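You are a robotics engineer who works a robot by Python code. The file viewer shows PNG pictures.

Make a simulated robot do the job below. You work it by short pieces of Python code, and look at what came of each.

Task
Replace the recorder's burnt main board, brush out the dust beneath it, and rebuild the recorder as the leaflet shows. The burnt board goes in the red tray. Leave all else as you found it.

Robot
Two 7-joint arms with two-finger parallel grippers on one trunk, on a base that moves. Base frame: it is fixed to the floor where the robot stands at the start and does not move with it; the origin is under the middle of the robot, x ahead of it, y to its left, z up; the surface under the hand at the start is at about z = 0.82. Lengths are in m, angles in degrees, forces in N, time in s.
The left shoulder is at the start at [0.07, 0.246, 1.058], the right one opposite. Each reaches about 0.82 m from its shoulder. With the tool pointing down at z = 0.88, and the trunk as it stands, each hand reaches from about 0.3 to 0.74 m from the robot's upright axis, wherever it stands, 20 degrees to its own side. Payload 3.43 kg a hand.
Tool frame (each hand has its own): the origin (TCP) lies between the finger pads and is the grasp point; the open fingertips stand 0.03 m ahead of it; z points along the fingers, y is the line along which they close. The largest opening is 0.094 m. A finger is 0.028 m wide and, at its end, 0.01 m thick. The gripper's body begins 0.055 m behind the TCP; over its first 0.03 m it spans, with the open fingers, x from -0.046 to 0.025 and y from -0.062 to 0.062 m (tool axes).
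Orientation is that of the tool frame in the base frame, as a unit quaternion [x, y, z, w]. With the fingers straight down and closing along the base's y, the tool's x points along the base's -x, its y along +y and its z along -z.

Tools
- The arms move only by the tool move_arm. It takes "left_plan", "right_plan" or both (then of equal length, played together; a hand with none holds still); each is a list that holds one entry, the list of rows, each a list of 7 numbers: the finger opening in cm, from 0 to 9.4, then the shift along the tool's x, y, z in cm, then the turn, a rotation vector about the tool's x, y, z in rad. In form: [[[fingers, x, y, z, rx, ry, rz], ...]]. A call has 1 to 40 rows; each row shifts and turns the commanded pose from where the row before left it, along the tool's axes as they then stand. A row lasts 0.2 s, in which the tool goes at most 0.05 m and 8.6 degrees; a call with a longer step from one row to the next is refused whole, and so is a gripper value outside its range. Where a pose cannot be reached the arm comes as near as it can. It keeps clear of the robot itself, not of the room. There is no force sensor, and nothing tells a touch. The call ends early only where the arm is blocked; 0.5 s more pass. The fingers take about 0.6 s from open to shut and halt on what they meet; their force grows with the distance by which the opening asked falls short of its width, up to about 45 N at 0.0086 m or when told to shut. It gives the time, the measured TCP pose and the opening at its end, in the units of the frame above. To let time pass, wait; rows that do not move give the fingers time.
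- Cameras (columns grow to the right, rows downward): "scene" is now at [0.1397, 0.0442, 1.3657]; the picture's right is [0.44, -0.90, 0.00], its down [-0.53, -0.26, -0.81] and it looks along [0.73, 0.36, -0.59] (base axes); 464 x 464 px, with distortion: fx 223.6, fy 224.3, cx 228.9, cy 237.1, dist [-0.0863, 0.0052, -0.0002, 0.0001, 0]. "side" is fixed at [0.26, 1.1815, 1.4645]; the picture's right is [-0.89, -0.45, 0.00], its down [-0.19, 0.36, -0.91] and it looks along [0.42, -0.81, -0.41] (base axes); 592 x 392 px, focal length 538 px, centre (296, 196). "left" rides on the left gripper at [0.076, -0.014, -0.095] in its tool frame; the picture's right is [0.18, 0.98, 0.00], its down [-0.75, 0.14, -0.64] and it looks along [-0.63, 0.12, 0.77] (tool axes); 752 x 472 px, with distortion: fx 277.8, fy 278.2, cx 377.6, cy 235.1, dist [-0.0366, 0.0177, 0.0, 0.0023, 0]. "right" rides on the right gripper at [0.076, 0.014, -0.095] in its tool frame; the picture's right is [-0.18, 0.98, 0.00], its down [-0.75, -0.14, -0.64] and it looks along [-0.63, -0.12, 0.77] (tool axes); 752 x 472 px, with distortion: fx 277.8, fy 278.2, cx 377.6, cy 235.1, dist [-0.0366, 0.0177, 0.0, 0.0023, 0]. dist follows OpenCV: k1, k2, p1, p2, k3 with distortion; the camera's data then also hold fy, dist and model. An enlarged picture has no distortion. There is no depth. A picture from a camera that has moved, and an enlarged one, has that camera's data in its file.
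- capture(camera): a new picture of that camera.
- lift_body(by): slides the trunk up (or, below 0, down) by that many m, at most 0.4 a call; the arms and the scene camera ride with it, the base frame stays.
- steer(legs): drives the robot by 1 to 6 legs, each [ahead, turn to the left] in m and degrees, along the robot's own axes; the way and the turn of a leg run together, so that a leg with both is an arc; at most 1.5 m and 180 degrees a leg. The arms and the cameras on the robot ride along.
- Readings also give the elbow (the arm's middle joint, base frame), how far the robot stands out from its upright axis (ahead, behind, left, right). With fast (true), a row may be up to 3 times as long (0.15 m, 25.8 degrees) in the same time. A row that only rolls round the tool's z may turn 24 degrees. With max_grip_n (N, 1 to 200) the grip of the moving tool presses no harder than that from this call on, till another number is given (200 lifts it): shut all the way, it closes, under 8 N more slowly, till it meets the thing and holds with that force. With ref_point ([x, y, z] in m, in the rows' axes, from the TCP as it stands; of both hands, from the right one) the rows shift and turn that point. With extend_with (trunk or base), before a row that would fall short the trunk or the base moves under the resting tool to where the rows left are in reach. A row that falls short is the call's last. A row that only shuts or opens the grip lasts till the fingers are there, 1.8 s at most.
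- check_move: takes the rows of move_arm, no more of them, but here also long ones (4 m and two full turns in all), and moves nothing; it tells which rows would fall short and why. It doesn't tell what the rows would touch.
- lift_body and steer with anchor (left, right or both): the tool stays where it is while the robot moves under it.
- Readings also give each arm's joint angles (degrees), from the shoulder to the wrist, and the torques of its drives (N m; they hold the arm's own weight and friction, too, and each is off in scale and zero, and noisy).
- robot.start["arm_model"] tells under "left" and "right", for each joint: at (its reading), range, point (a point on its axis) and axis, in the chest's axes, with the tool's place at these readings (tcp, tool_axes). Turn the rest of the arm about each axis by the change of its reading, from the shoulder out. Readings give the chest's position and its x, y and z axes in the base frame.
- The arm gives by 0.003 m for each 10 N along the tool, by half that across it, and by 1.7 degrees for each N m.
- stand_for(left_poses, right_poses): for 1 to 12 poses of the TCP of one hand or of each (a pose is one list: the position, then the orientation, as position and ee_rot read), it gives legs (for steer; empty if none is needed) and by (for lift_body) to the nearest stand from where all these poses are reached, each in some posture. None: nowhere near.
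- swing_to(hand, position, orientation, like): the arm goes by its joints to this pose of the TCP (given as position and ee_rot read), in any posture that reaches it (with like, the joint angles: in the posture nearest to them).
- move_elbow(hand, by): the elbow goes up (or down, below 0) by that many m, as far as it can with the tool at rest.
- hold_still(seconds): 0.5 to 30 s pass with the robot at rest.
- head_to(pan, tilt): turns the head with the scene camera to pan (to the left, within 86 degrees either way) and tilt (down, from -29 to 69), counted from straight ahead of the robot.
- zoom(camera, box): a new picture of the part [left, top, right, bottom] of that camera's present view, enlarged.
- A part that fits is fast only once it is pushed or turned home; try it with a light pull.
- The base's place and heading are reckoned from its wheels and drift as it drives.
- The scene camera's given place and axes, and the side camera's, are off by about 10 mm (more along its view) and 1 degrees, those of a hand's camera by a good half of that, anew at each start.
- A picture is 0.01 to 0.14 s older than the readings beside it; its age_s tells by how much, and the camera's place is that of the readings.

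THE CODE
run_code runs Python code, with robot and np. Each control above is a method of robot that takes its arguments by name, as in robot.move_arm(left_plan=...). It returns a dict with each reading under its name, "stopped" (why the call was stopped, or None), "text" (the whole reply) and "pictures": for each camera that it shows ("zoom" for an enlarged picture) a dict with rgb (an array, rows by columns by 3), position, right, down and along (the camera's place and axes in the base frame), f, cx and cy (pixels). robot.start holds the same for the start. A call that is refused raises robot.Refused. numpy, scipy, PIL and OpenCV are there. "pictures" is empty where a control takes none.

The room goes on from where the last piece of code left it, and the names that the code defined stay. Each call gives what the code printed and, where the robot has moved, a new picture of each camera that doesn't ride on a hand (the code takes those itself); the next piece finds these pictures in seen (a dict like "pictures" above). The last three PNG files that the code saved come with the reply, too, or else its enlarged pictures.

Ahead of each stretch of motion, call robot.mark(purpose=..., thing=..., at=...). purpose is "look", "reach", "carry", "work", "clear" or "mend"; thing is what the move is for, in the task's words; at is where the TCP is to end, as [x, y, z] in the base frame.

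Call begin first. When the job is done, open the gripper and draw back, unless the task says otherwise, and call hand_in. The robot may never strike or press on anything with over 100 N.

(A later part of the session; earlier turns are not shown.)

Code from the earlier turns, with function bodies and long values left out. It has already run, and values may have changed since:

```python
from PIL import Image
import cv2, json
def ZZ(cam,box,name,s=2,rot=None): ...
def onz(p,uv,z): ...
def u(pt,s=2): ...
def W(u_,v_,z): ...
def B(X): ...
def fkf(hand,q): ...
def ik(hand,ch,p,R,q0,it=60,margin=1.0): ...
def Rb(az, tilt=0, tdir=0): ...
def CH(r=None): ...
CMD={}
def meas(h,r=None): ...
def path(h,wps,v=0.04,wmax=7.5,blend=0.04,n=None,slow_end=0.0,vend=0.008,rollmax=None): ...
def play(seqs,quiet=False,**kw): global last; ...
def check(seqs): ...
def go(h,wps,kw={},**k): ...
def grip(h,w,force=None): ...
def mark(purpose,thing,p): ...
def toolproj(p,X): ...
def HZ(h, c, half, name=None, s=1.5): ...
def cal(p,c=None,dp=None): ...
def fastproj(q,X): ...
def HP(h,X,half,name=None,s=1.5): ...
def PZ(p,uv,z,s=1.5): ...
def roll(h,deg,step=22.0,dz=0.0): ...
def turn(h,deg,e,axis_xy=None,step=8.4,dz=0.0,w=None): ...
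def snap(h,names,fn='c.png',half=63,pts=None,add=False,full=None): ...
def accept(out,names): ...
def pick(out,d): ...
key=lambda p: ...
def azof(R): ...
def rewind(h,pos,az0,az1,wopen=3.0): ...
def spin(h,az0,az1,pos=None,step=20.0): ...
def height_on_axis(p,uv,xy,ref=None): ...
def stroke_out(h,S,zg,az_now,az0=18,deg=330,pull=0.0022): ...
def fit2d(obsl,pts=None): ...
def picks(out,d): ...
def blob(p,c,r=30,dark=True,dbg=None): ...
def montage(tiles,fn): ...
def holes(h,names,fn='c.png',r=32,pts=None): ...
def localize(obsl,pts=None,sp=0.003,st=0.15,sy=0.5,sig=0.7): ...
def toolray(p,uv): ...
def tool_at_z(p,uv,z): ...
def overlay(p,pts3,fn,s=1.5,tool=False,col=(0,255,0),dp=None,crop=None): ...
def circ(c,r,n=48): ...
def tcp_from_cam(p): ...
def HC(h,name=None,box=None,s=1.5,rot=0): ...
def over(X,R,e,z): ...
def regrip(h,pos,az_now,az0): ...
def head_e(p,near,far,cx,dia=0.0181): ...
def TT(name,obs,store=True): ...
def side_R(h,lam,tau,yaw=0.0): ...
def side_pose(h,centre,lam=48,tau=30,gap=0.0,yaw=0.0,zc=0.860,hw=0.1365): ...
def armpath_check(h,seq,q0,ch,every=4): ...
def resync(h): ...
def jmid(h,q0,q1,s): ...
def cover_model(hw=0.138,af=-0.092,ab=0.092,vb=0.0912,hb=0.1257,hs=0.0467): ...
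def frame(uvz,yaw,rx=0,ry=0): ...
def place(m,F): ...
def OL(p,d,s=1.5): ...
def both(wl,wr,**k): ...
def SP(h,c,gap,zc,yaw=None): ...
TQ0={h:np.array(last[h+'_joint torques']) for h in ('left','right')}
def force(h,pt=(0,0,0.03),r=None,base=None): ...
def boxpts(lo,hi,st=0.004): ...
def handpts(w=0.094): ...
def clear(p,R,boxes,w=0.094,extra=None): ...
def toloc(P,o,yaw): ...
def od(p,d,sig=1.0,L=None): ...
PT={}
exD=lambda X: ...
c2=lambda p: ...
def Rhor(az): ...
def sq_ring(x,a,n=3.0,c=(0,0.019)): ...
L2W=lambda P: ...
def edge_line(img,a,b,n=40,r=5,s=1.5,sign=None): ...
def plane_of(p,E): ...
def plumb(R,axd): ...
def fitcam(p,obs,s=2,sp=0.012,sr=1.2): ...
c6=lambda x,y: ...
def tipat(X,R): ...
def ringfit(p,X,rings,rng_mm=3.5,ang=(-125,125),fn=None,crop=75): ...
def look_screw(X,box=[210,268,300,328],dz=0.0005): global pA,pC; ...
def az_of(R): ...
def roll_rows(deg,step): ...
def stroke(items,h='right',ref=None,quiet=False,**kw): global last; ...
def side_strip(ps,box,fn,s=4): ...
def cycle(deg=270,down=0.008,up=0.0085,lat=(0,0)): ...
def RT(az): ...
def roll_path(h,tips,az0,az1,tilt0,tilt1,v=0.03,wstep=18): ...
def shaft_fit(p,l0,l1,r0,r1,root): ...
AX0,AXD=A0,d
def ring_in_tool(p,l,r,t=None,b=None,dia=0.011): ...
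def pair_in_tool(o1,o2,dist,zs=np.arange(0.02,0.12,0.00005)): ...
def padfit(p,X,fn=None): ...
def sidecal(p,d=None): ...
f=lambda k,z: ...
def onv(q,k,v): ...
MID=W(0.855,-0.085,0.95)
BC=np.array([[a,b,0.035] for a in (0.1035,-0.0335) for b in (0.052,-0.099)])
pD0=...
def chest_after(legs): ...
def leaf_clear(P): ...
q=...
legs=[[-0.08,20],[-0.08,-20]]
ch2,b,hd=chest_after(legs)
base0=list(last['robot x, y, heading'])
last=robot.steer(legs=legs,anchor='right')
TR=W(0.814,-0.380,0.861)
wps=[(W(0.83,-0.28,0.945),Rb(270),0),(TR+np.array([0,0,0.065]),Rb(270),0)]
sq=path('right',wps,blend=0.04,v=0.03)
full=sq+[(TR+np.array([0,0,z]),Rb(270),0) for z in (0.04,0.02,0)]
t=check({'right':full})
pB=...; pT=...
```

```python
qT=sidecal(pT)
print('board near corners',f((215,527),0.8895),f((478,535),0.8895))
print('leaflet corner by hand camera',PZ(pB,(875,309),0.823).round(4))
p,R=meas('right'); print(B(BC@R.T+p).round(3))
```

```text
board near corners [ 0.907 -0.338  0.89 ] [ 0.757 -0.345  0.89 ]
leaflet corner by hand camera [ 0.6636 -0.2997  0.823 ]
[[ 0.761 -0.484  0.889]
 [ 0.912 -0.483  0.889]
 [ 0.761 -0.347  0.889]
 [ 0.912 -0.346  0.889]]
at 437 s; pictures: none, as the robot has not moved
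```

```python
TQ0['right']=np.array(last['right_joint torques'])
TR=W(0.818,-0.383,0.8622)
sq=path('right',[(TR+np.array([0,0,0.04]),Rb(270),0),(TR,Rb(270),0)],v=0.02,blend=0.01,slow_end=0.006,vend=0.004)
t=check({'right':sq}); print(t[:300])
if 'every row' in t:
    play({'right':sq}); print(force('right'))
    c,Rc=CH(); P=fkf('right',last['right_joint angles'])[2]@Rc.T+c; print('leaflet clearance (centre line)',leaf_clear(P))
    pB=HC('right','a.png'); pT=ZZ('side',[245,140,335,215],'b.png',s=2)
```

```text
every row is in reach
right at [ 0.8161 -0.3837  0.8623] err mm [-1.9 -0.7  0.1] deg [ 0.13 -0.19  0.06] w 0.0577 q [148.1, 89.9, -115.9, 34.8, 87.7, -86.0, -119.2] elb [ 0.6  -0.14  1.14] tq [-5.02, -16.92, -3.51, -4.16, -0.26, 0.18, 0.23] cz 1.1579
[ 0.1 -0.1 -0.4]
leaflet clearance (centre line) 0.09540754422103986
at 438 s; pictures: scene, side, a.png, b.png
```

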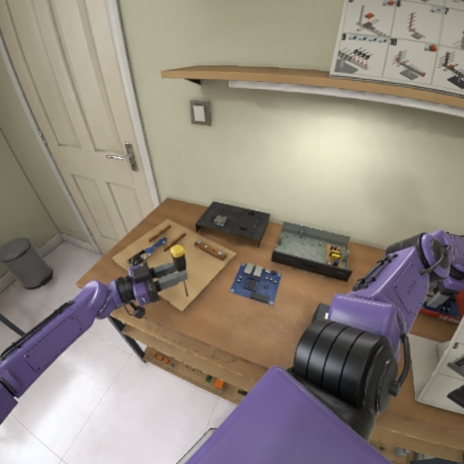

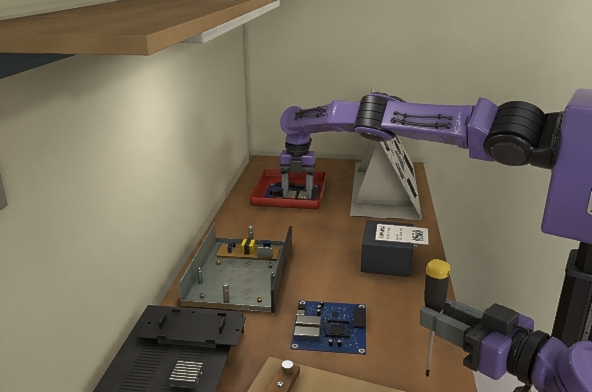

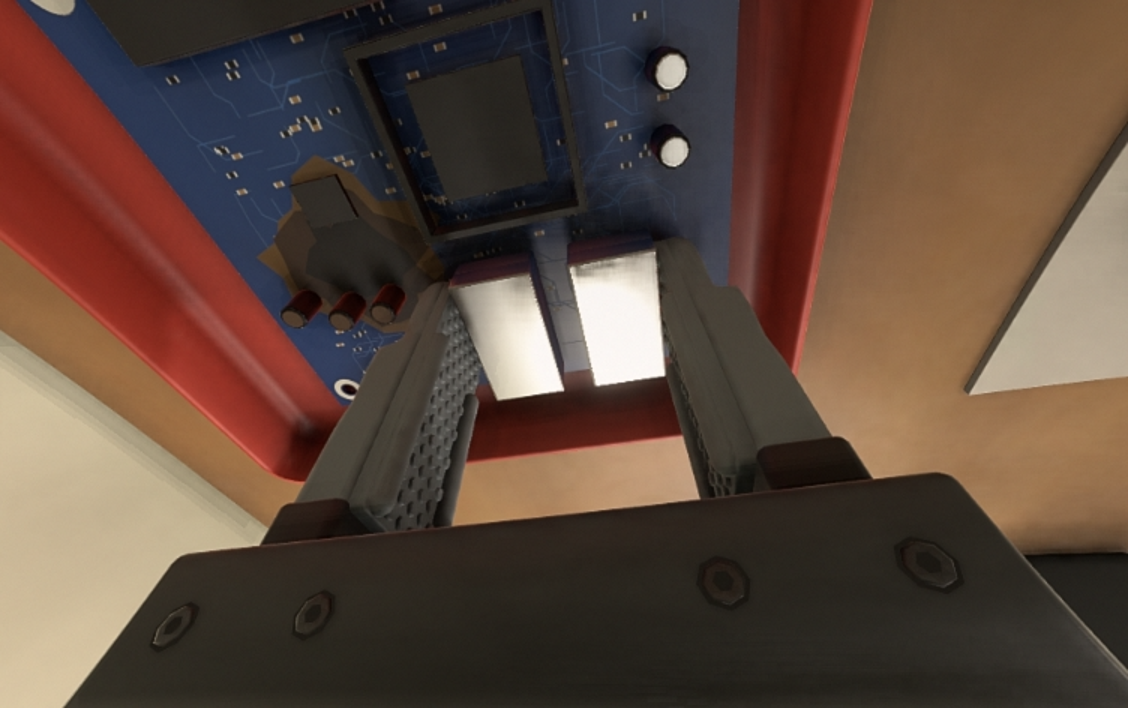

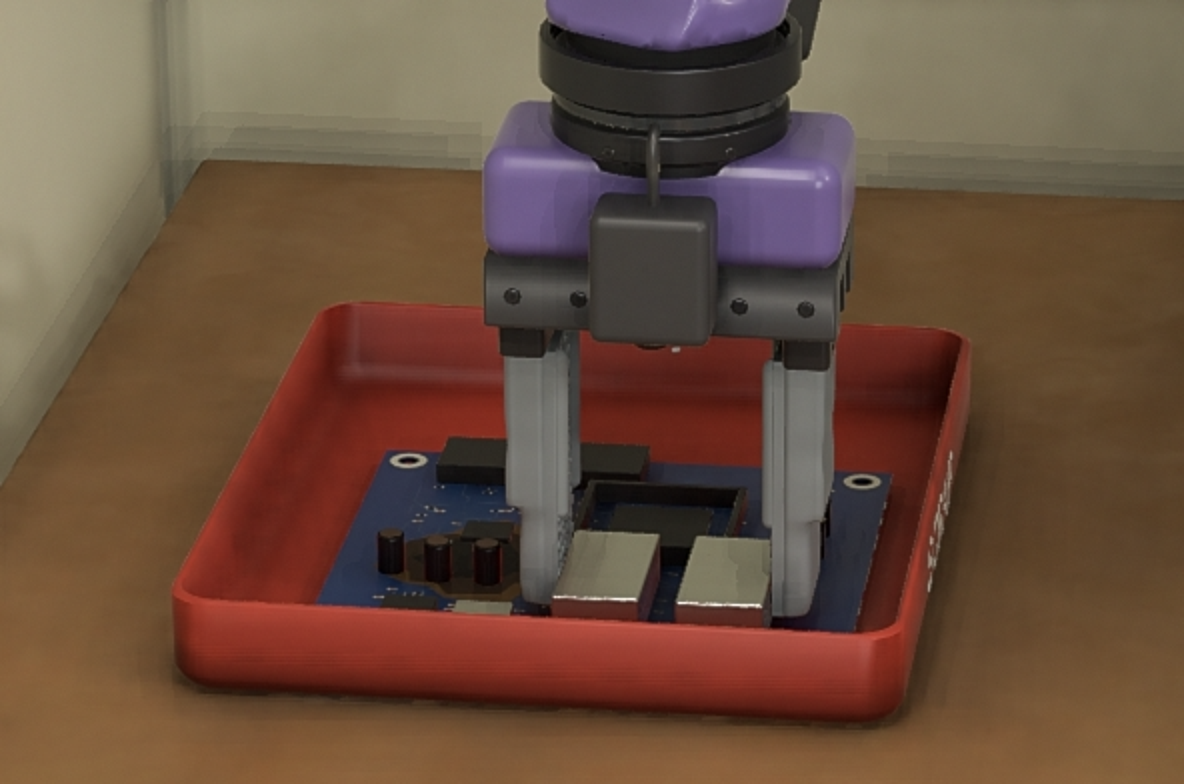

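```python
p,R=CMD['right']; g=p+np.array([0,0,-0.003])
play({'right':[(p+np.array([0,0,-0.0015]),R,0),(g,R,0)]}); print(force('right'))
mark('clear','burnt main board',W(0.82,-0.05,1.0))
grip('right',6.9)
pB=HC('right','a.png')
wps=[(g+np.array([0,0,0.075]),Rb(270),6.9),(W(0.83,-0.25,0.98),Rb(245),6.0),(W(0.81,0.02,1.0),Rb(190),5.5)]
sq=path('right',wps,blend=0.03)
t=check({'right':sq}); print(t[:300])
if 'every row' in t:
    play({'right':sq}); pT=ZZ('side',[245,140,335,215],'b.png',s=2)
```

```text
right at [ 0.8162 -0.3815  0.8593] err mm [-1.8  1.5  0.1] deg [-0.06 -0.32  0.06] w 0.0577 q [148.4, 89.9, -115.4, 35.2, 86.8, -85.0, -119.7] elb [ 0.6  -0.14  1.14] tq [-4.59, -16.48, -3.72, -3.99, -0.06, 0.05, 0.1] cz 1.1579
[-0.   1.  -1.1]
right at [ 0.8161 -0.3838  0.8591] err mm [-1.9 -0.8 -0.1] deg [-0.06 -0.32  0.06] w 0.0694 q [148.3, 90.2, -115.5, 34.7, 87.0, -85.2, -119.4] elb [ 0.6  -0.14  1.14] tq [-4.47, -16.39, -3.2, -4.18, -0.07, 0.03, 0.22] cz 1.1579
every row is in reach
right at [0.807  0.0203 1.0009] err mm [-3.   0.3  0.9] deg [ 0.    0.   -0.03] w 0.0553 q [123.4, 13.5, -77.2, 97.2, 80.8, -80.3, -21.2] elb [0.53 0.18 1.3 ] tq [10.48, -5.61, -5.84, -4.45, -0.36, 0.05, 0.21] cz 1.1573
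at 444 s; pictures: scene, side, a.png, b.png
```

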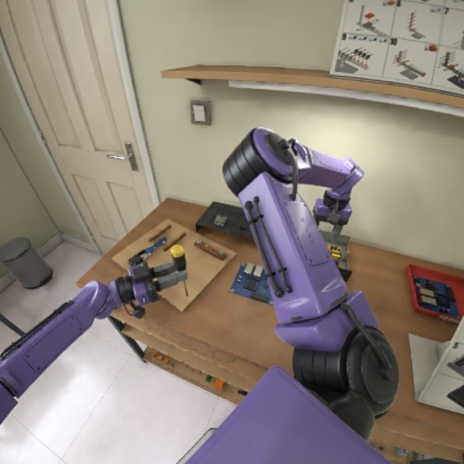

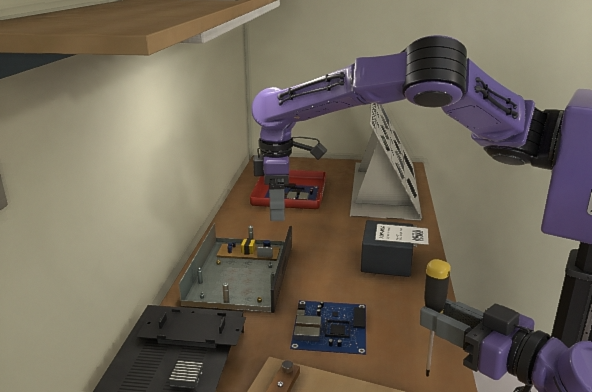

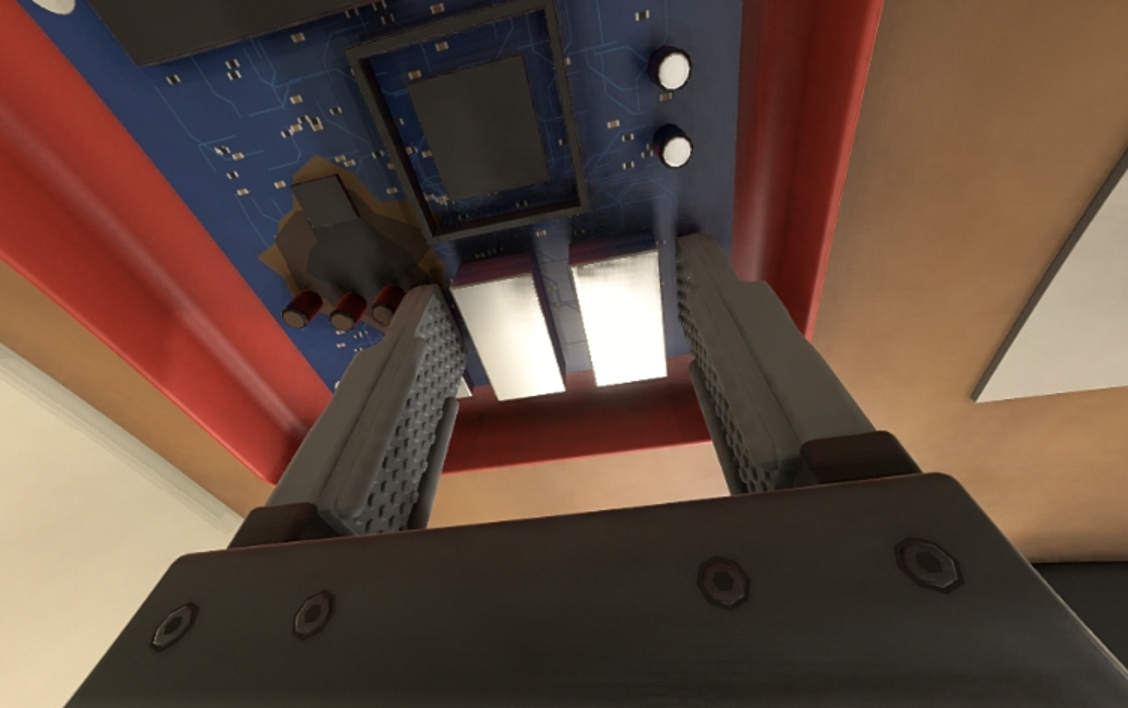

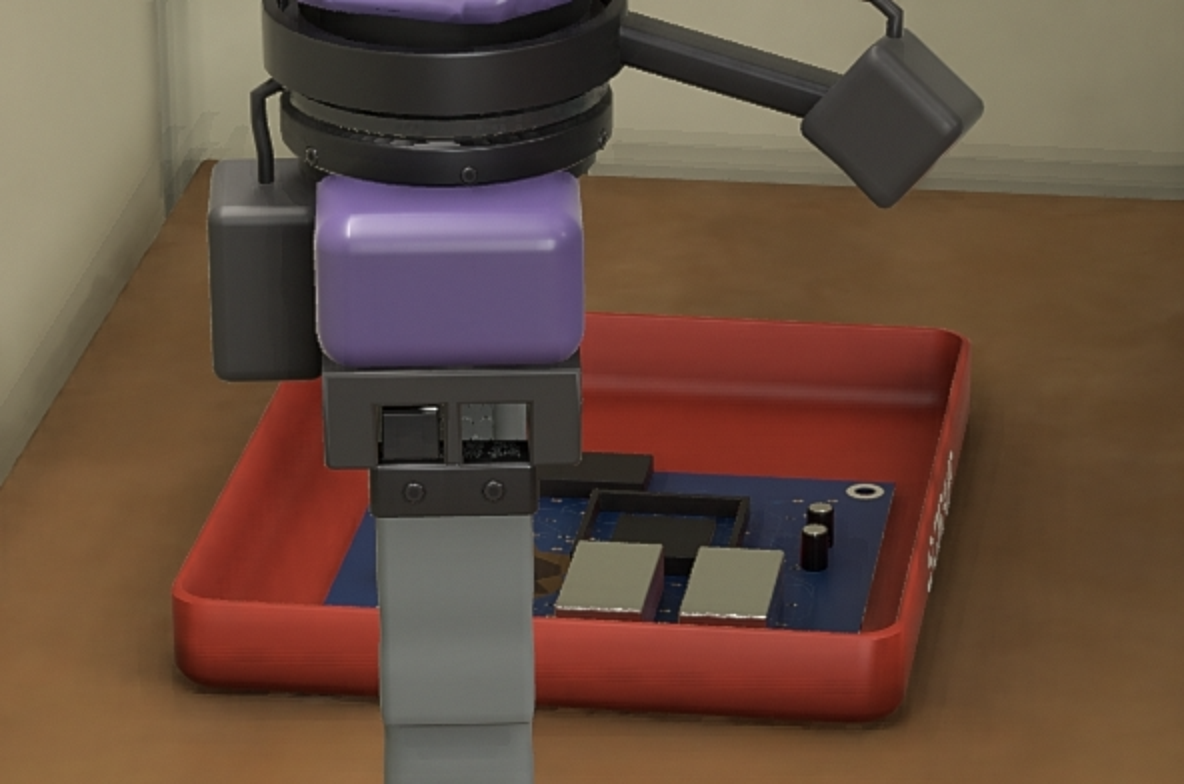

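```python
pDu=HP('right',W(0.885,0.065,0.825),150,'a.png'); pDf=HC('right','b.png')
```

```text
at 444 s; pictures: a.png, b.png
```

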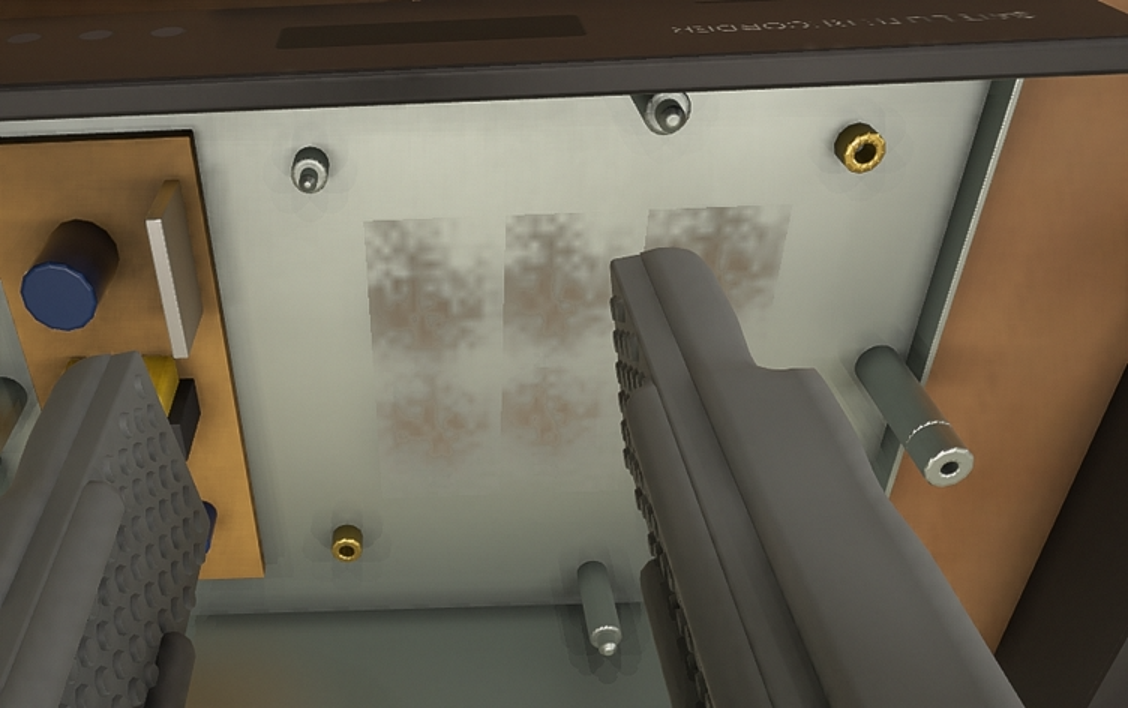

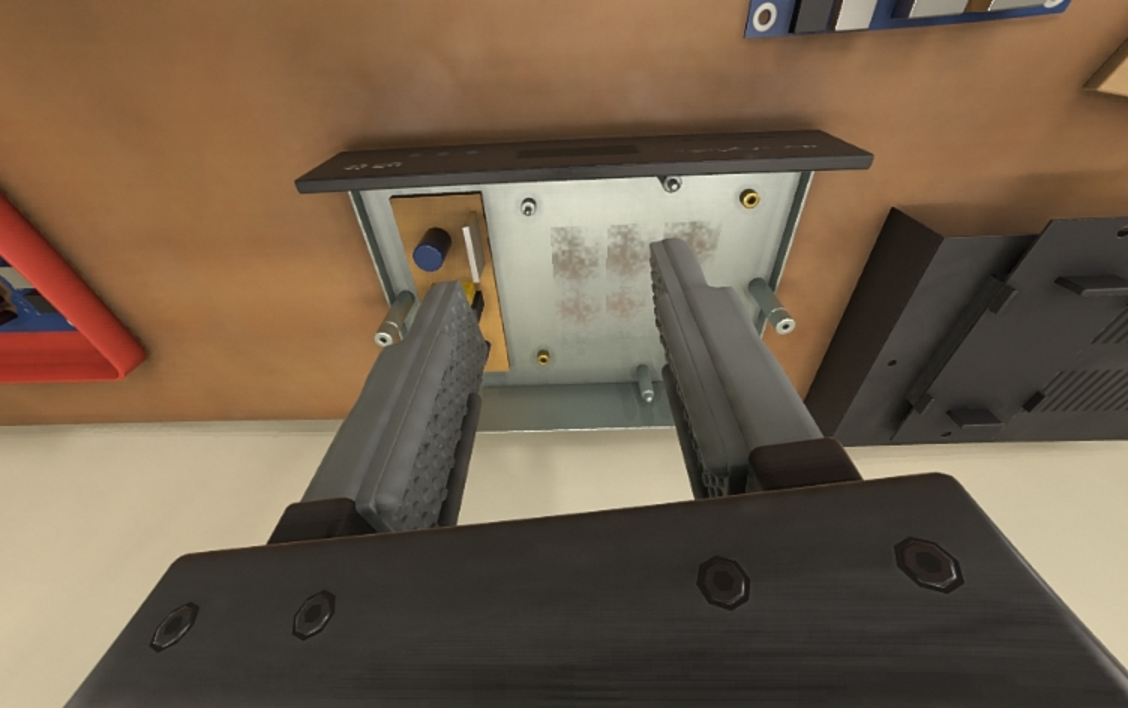

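```python
print('standoffs',PZ(pDu,[(865,152),(347,549)],0.834).round(4),'bpB',PZ(pDu,(608,649),0.8605).round(4),'postL',PZ(pDu,(949,466),0.877).round(4))
for z in (0.824,0.826,0.828): print(z,PZ(pDu,[(364,221),(791,205),(381,497),(506,215),(648,210)],z).round(4).tolist(),'post foot',PZ(pDu,(879,366),z).round(4))
qD=sidecal(pD0); 
for z in (0.824,0.826): print(B(onz(qD,np.array([u(k,2) for k in ((560,315),(913,338),(881,650),(479,281))]),z)).round(4).tolist())
legs=[[0.081,19.5],[0.081,-20.1]]; print(chest_after(legs)[1:])
mark('reach','brush (base back to the working stand)',CMD['right'][0]+W(0.04,0.155,0))
last=robot.steer(legs=legs); print(last['stopped'],last['robot x, y, heading'],base0)
resync('right'); resync('left'); print(B(CMD['right'][0]),B(CMD['left'][0]))
pDf=HC('right','b.png')
```

```text
standoffs [[0.8263 0.1318 0.834 ]
 [0.947  0.0002 0.834 ]] bpB [0.967  0.0801 0.8605] postL [0.8883 0.1531 0.877 ]
0.824 [[0.8442, 0.0106, 0.824], [0.843, 0.1206, 0.824], [0.9344, 0.0113, 0.824], [0.8436, 0.0474, 0.824], [0.8433, 0.084, 0.824]] post foot [0.8913 0.1557 0.824 ]
0.826 [[0.8434, 0.0107, 0.826], [0.8422, 0.1198, 0.826], [0.9328, 0.0114, 0.826], [0.8428, 0.0472, 0.826], [0.8425, 0.0835, 0.826]] post foot [0.8901 0.1547 0.826 ]
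0.828 [[0.8426, 0.0108, 0.828], [0.8414, 0.1191, 0.828], [0.9313, 0.0115, 0.828], [0.842, 0.0471, 0.828], [0.8417, 0.0831, 0.828]] post foot [0.8889 0.1536 0.828 ]
[[0.9265, 0.0087, 0.824], [0.8439, 0.008, 0.824], [0.8277, 0.129, 0.824], [0.949, -0.0036, 0.824]]
[[0.9256, 0.0118, 0.826], [0.8432, 0.0112, 0.826], [0.827, 0.1318, 0.826], [0.948, -0.0004, 0.826]]
(array([0.1355, 0.1887, 0.    ]), 85.89999999999998)
None [0.0576, 0.2317, 85.8] [0.0611, 0.2263, 85.9]
[0.8463 0.1673 1.0002] [0.548  0.5232 0.9912]
at 447 s; pictures: scene, side, b.png
```

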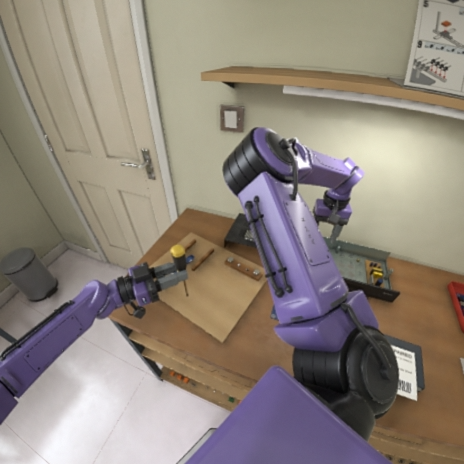

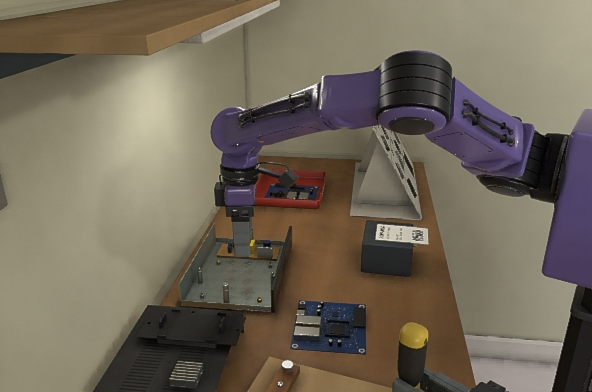

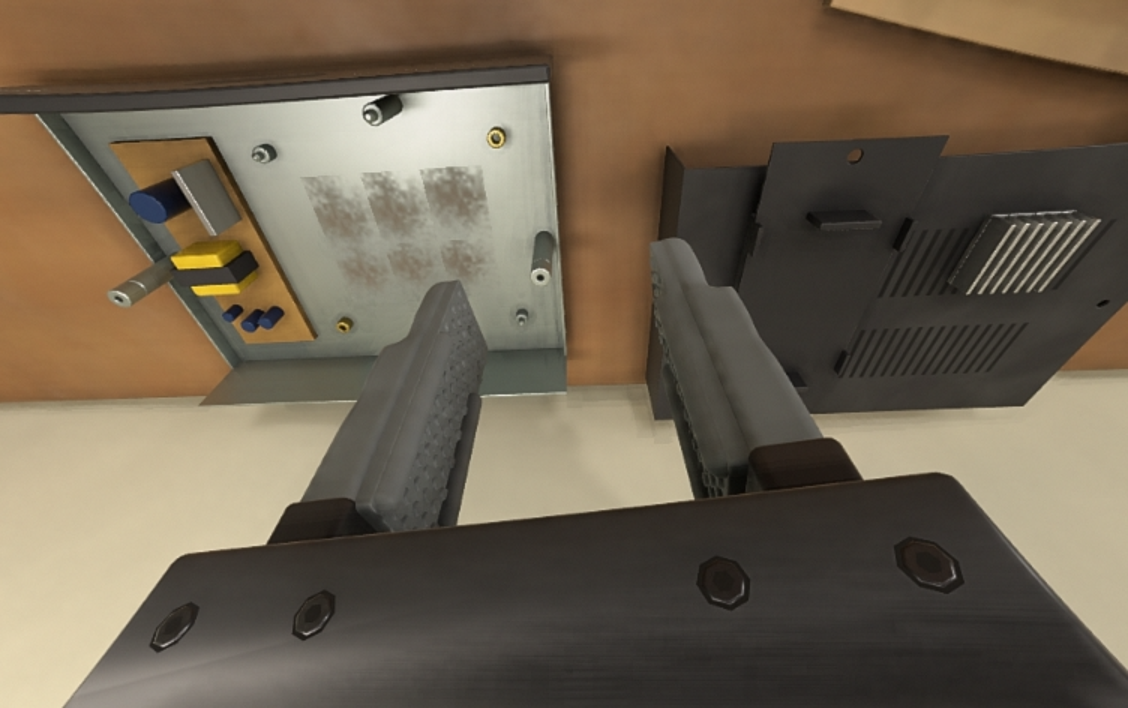

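```python
PT['oFL']=W(0.8272,0.1311,0.834); PT['oBR']=W(0.9479,-0.0015,0.834)
PT['pFR']=W(0.8285,-0.0029,0.8405); PT['pBL']=W(0.947,0.1321,0.8405)
def tiles_of(names,h='right',r=50,s=3,fn='a.png',half=63):
    out={}; T=[]
    for n in names:
        p=HP(h,PT[n],half); c=fastproj(cal(p),PT[n])[0]; x0,y0=int(c[0])-r,int(c[1])-r
        im=cv2.resize(np.pad(p['rgb'],((200,200),(200,200),(0,0)))[y0+200:y0+200+2*r,x0+200:x0+200+2*r],None,fx=s,fy=s,interpolation=cv2.INTER_CUBIC)
        cv2.drawMarker(im,(int((c[0]-x0+0.5)*s),int((c[1]-y0+0.5)*s)),(0,255,0),0,10); T.append(im); out[n]=(p,x0,y0,len(T)-1,r,s)
    Image.fromarray(np.hstack(T)).save(fn); return out
def tile_obs(TL,picks_):
    o=[]
    for n,(x,y) in picks_.items():
        p,x0,y0,i,r,s=TL[n]; o.append((p,n,np.array([x0+(x-i*2*r*s+0.5)/s-0.5,y0+(y+0.5)/s-0.5])))
    return o
TL=tiles_of(['oFL','oBR','pFR','pBL','postL','postR'])
```

```text
at 447 s; pictures: a.png
```

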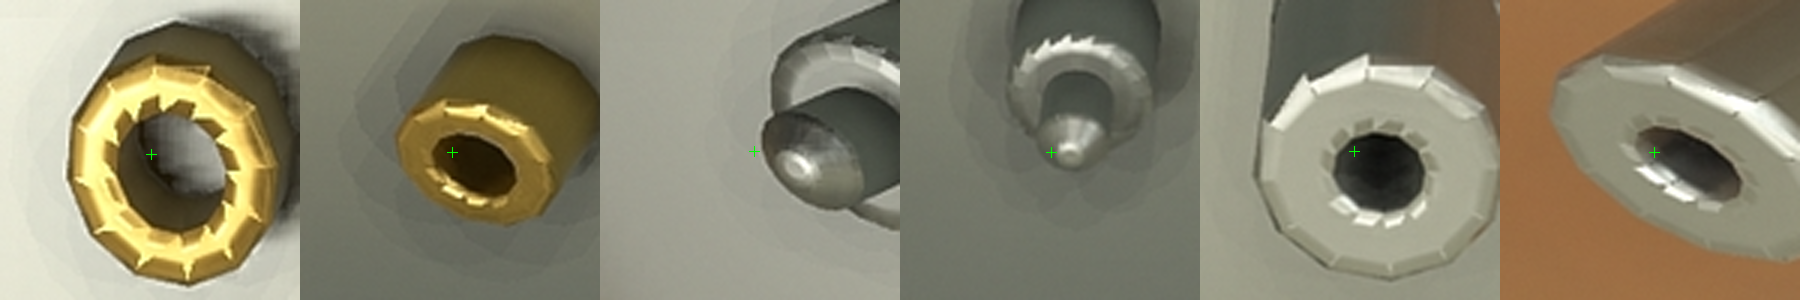

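```python
HO2=W(0.475,0.58,0.99); RL_V2=plumb(Rhor(-40),AXD); pL_V2=HO2-RL_V2@AX0
BAZ=163; RBr=Rb(BAZ,45,BAZ); GP=np.array([-0.0075,0,0.0235])
F=W(0.633,0.627,0.8345); gB=F-RBr@GP; pre=gB+np.array([0,0,0.06])
wr=[(W(0.77,0.44,1.0),Rb(175,20,BAZ),5.8),(pre,RBr,6.0)]
sqr=path('right',wr,blend=0.06); sql=path('left',[(pL_V2,RL_V2,0)],v=0.025)
sql+=[sql[-1]]*(len(sqr)-len(sql))
print(B(gB),len(sqr)); qa=armpath_check('left',sql,np.array(last['left_joint angles']),CH(),every=20)
qb=armpath_check('right',sqr+[(gB,RBr,6.0)],np.array(last['right_joint angles']),CH(),every=4)
print(check({'left':sql+[sql[-1]]*2,'right':sqr+[((pre+gB)/2,RBr,6.0),(gB,RBr,6.0)]})[:300])
q,e,P=ik('right',CH(),HO2+np.array([0,0,0.057]),Rb(230),[161,-10,-8,111,32,-61,18]); print('handover 2',q.round(0),e)
```

```text
[0.6438 0.6237 0.8564] 17
0 [0.543 0.527 0.991] [ 77.   2.  81.  63.  17. -51. -94.] 0.0 [0.08 0.61 1.09]
16 [0.459 0.594 0.991] [ 77.  18.  81.  72.  18. -59. -93.] 0.0 [0.   0.64 1.09]
0 [0.844 0.174 1.   ] [123.  13. -76.  97.  81. -80. -20.] 0.0001 [0.57 0.33 1.3 ]
4 [0.812 0.291 1.   ] [124.   4. -67.  94.  80. -90.   6.] 0.0 [0.54 0.36 1.31]
8 [0.768 0.434 0.995] [ 123.    2.  -52.   81.   84. -100.   38.] 0.0 [0.52 0.37 1.3 ]
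12 [0.692 0.553 0.948] [ 116.    4.  -35.   68.   91. -105.   63.] 0.0 [0.53 0.39 1.26]
16 [0.644 0.624 0.916] [ 106.    6.  -25.   53.   96. -106.   77.] 0.0 [0.55 0.4  1.21]
17 [0.644 0.624 0.856] [  96.    7.  -24.   45.   97. -104.   75.] 0.0 [0.55 0.4  1.16]
every row is in reach
handover 2 [158. -19.   3. 102.  38. -66.  32.] 2.9025976096454476e-06
at 447 s; pictures: scene, side
```

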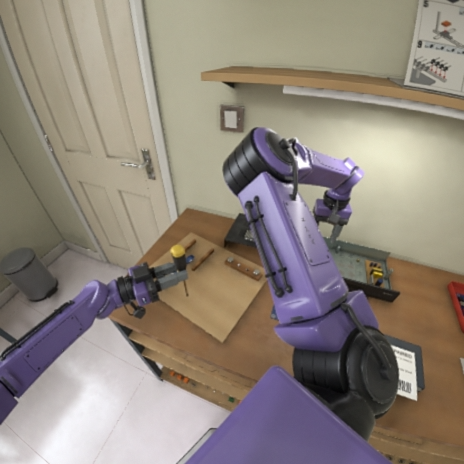

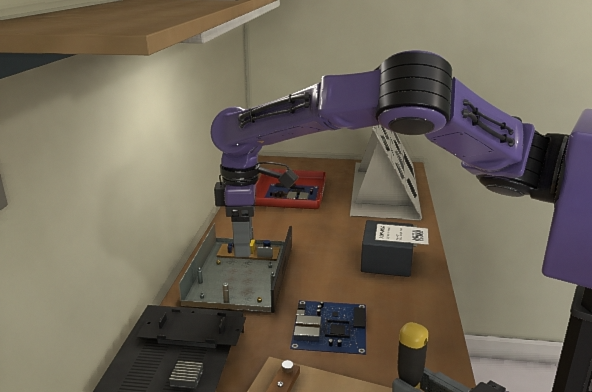

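```python
mark('reach','brush',gB)
play({'left':sql,'right':sqr})
pBr=HC('right','a.png'); pBz=HP('right',F+W(-0.01,0.003,0),150,'b.png'); ZZ('scene',[130,215,230,315],'c.png',s=2)
```

```text
left at [0.4577 0.5943 0.9912] err mm [-1.6  0.8  0.5] deg [-0.18 -0.04 -0.25] w 0.0273 q [77.4, 17.6, 81.4, 71.9, 18.5, -59.1, -92.8] elb [0.   0.64 1.09] tq [16.16, -1.27, 8.62, 1.19, 0.97, -0.09, 0.05] cz 1.1577
right at [0.6429 0.6236 0.9171] err mm [-0.9 -0.1  0.7] deg [-0.    0.08 -0.06] w 0.0592 q [106.3, 6.4, -24.3, 53.3, 94.8, -106.1, 76.8] elb [0.55 0.39 1.21] tq [18.67, -0.62, -0.86, -5.84, 0.34, 0.09, 0.15] cz 1.1577
at 451 s; pictures: scene, side, a.png, b.png, c.png
```

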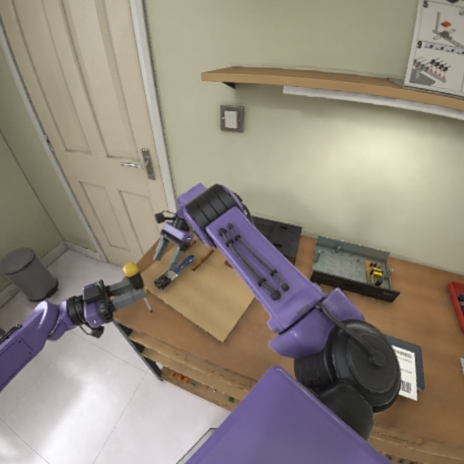

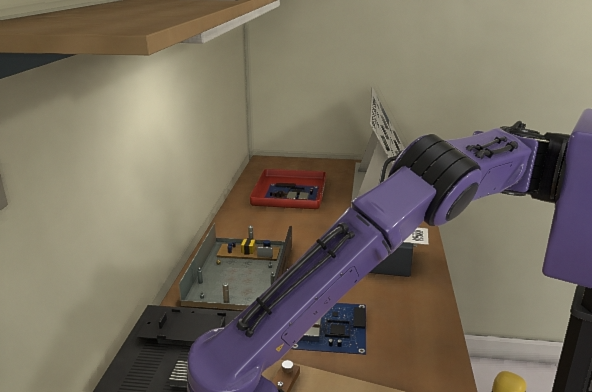

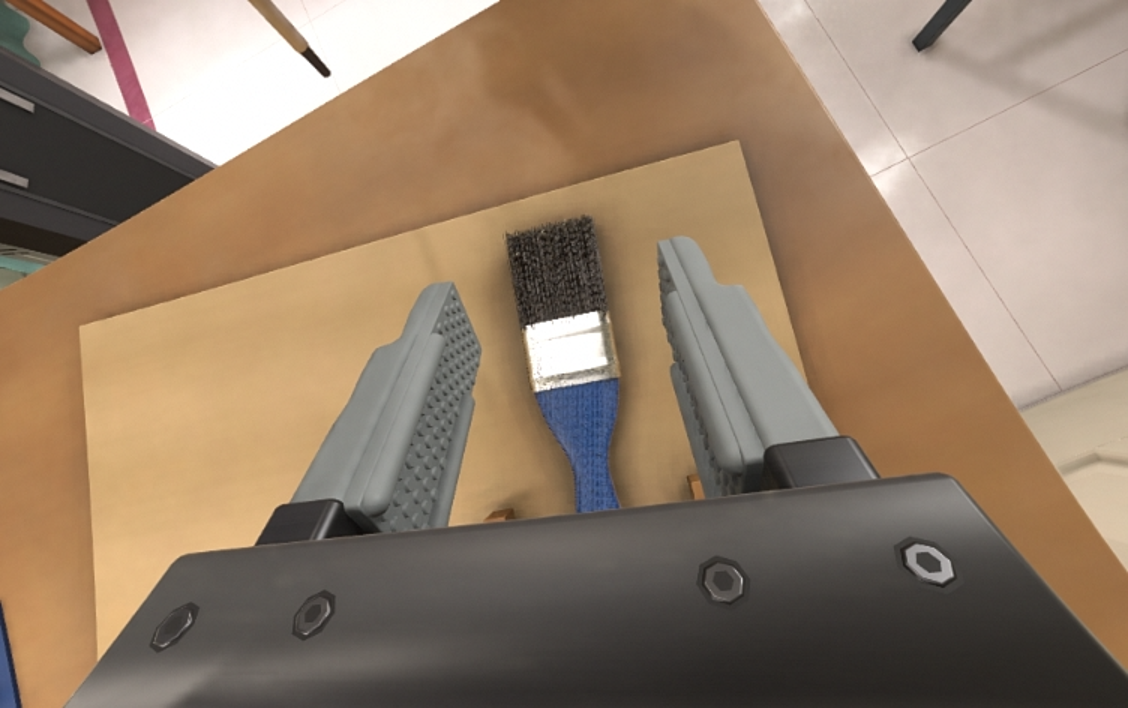

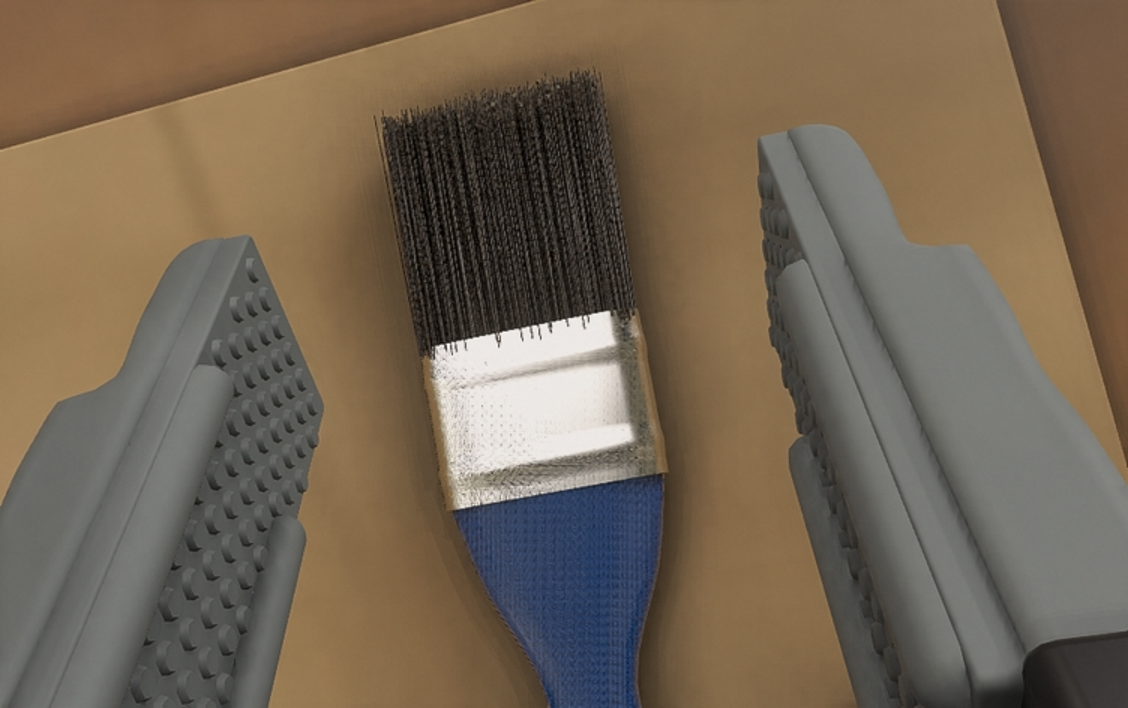

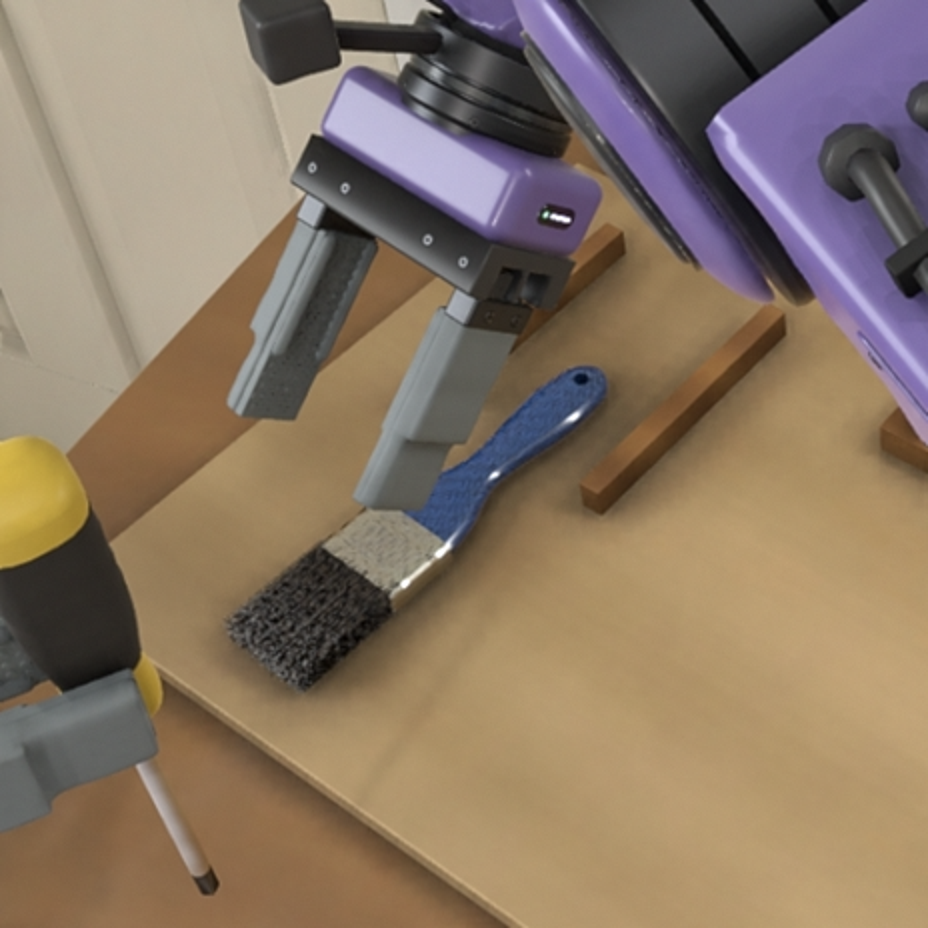

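```python
Kf=PZ(pBz,[(423,356),(636,308),(668,472),(446,512)],0.8355); Ke=PZ(pBz,[(379,119),(600,71)],0.836); print(Kf.round(4),Ke.round(4))
Fc=Kf.mean(0); dv=Ke.mean(0)-Kf[2:].mean(0); az=np.degrees(np.arctan2(dv[1],dv[0])); print(Fc.round(4),az,np.linalg.norm(Kf[0]-Kf[1]),np.linalg.norm(Ke.mean(0)-Fc),np.linalg.norm(Kf[:2].mean(0)-Kf[2:].mean(0)))
print('rails',PZ(pBr,[(499,516),(695,484)],0.842).round(3),'mat corner',PZ(pBr,(738,141),0.828).round(4),B(pBr['tcp'][0]),B(CMD['right'][0]))
```

```text
[[0.6113 0.6059 0.8355]
 [0.6211 0.6453 0.8355]
 [0.6504 0.6374 0.8355]
 [0.6396 0.5977 0.8355]] [[0.5659 0.6174 0.836 ]
 [0.5778 0.6588 0.836 ]]
[0.6306 0.6216 0.8355] 164.29340578967643 0.04055243622531453 0.06106774950804861 0.029895064377528282
rails [[0.682 0.564 0.842]
 [0.703 0.645 0.842]] mat corner [0.5743 0.7351 0.828 ] [0.6438 0.6247 0.916 ] [0.6438 0.6237 0.9164]
at 451 s; pictures: none, as the robot has not moved
```

```python
BAZ=164.3; RBr=Rb(BAZ,45,BAZ); CORN=np.array([-0.014,0,0.03])
gB=W(0.6310,0.6213,0.8285)-RBr@CORN; BR_HOME=(gB.copy(),RBr.copy())
TQ0['right']=np.array(last['right_joint torques'])
mark('reach','brush',gB)
play({'right':path('right',[(gB+np.array([0,0,0.025]),RBr,5.6),(gB,RBr,5.4)],v=0.02,blend=0.01,slow_end=0.006,vend=0.004)})
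print(force('right',CORN))
pBz=HP('right',W(*Fc),150,'a.png')
play({'right':[(gB,RBr,0.0)]},max_grip_n=60)
pBg=HP('right',W(*Fc),150,'b.png'); ZZ('scene',[145,245,205,305],'c.png',s=2)
```

```text
right at [0.6407 0.6169 0.86  ] err mm [-1.2 -1.3  0.4] deg [ 0.06 -0.06  0.08] w 0.0546 q [98.3, 6.9, -24.3, 48.4, 95.9, -104.1, 73.0] elb [0.55 0.4  1.17] tq [18.01, 0.34, -1.22, -5.84, 0.09, 0.02, 0.17] cz 1.1551
[ 0.9 -0.9 -0.3]
right at [0.641  0.6168 0.8599] err mm [-0.9 -1.4  0.3] deg [-0.04 -0.02  0.13] w 0.0395 q [98.3, 7.0, -24.3, 48.3, 95.8, -104.2, 73.1] elb [0.55 0.4  1.17] tq [18.47, 0.29, -1.11, -5.44, 0.22, 0.07, 0.13] cz 1.1551
at 454 s; pictures: scene, side, a.png, b.png, c.png
```

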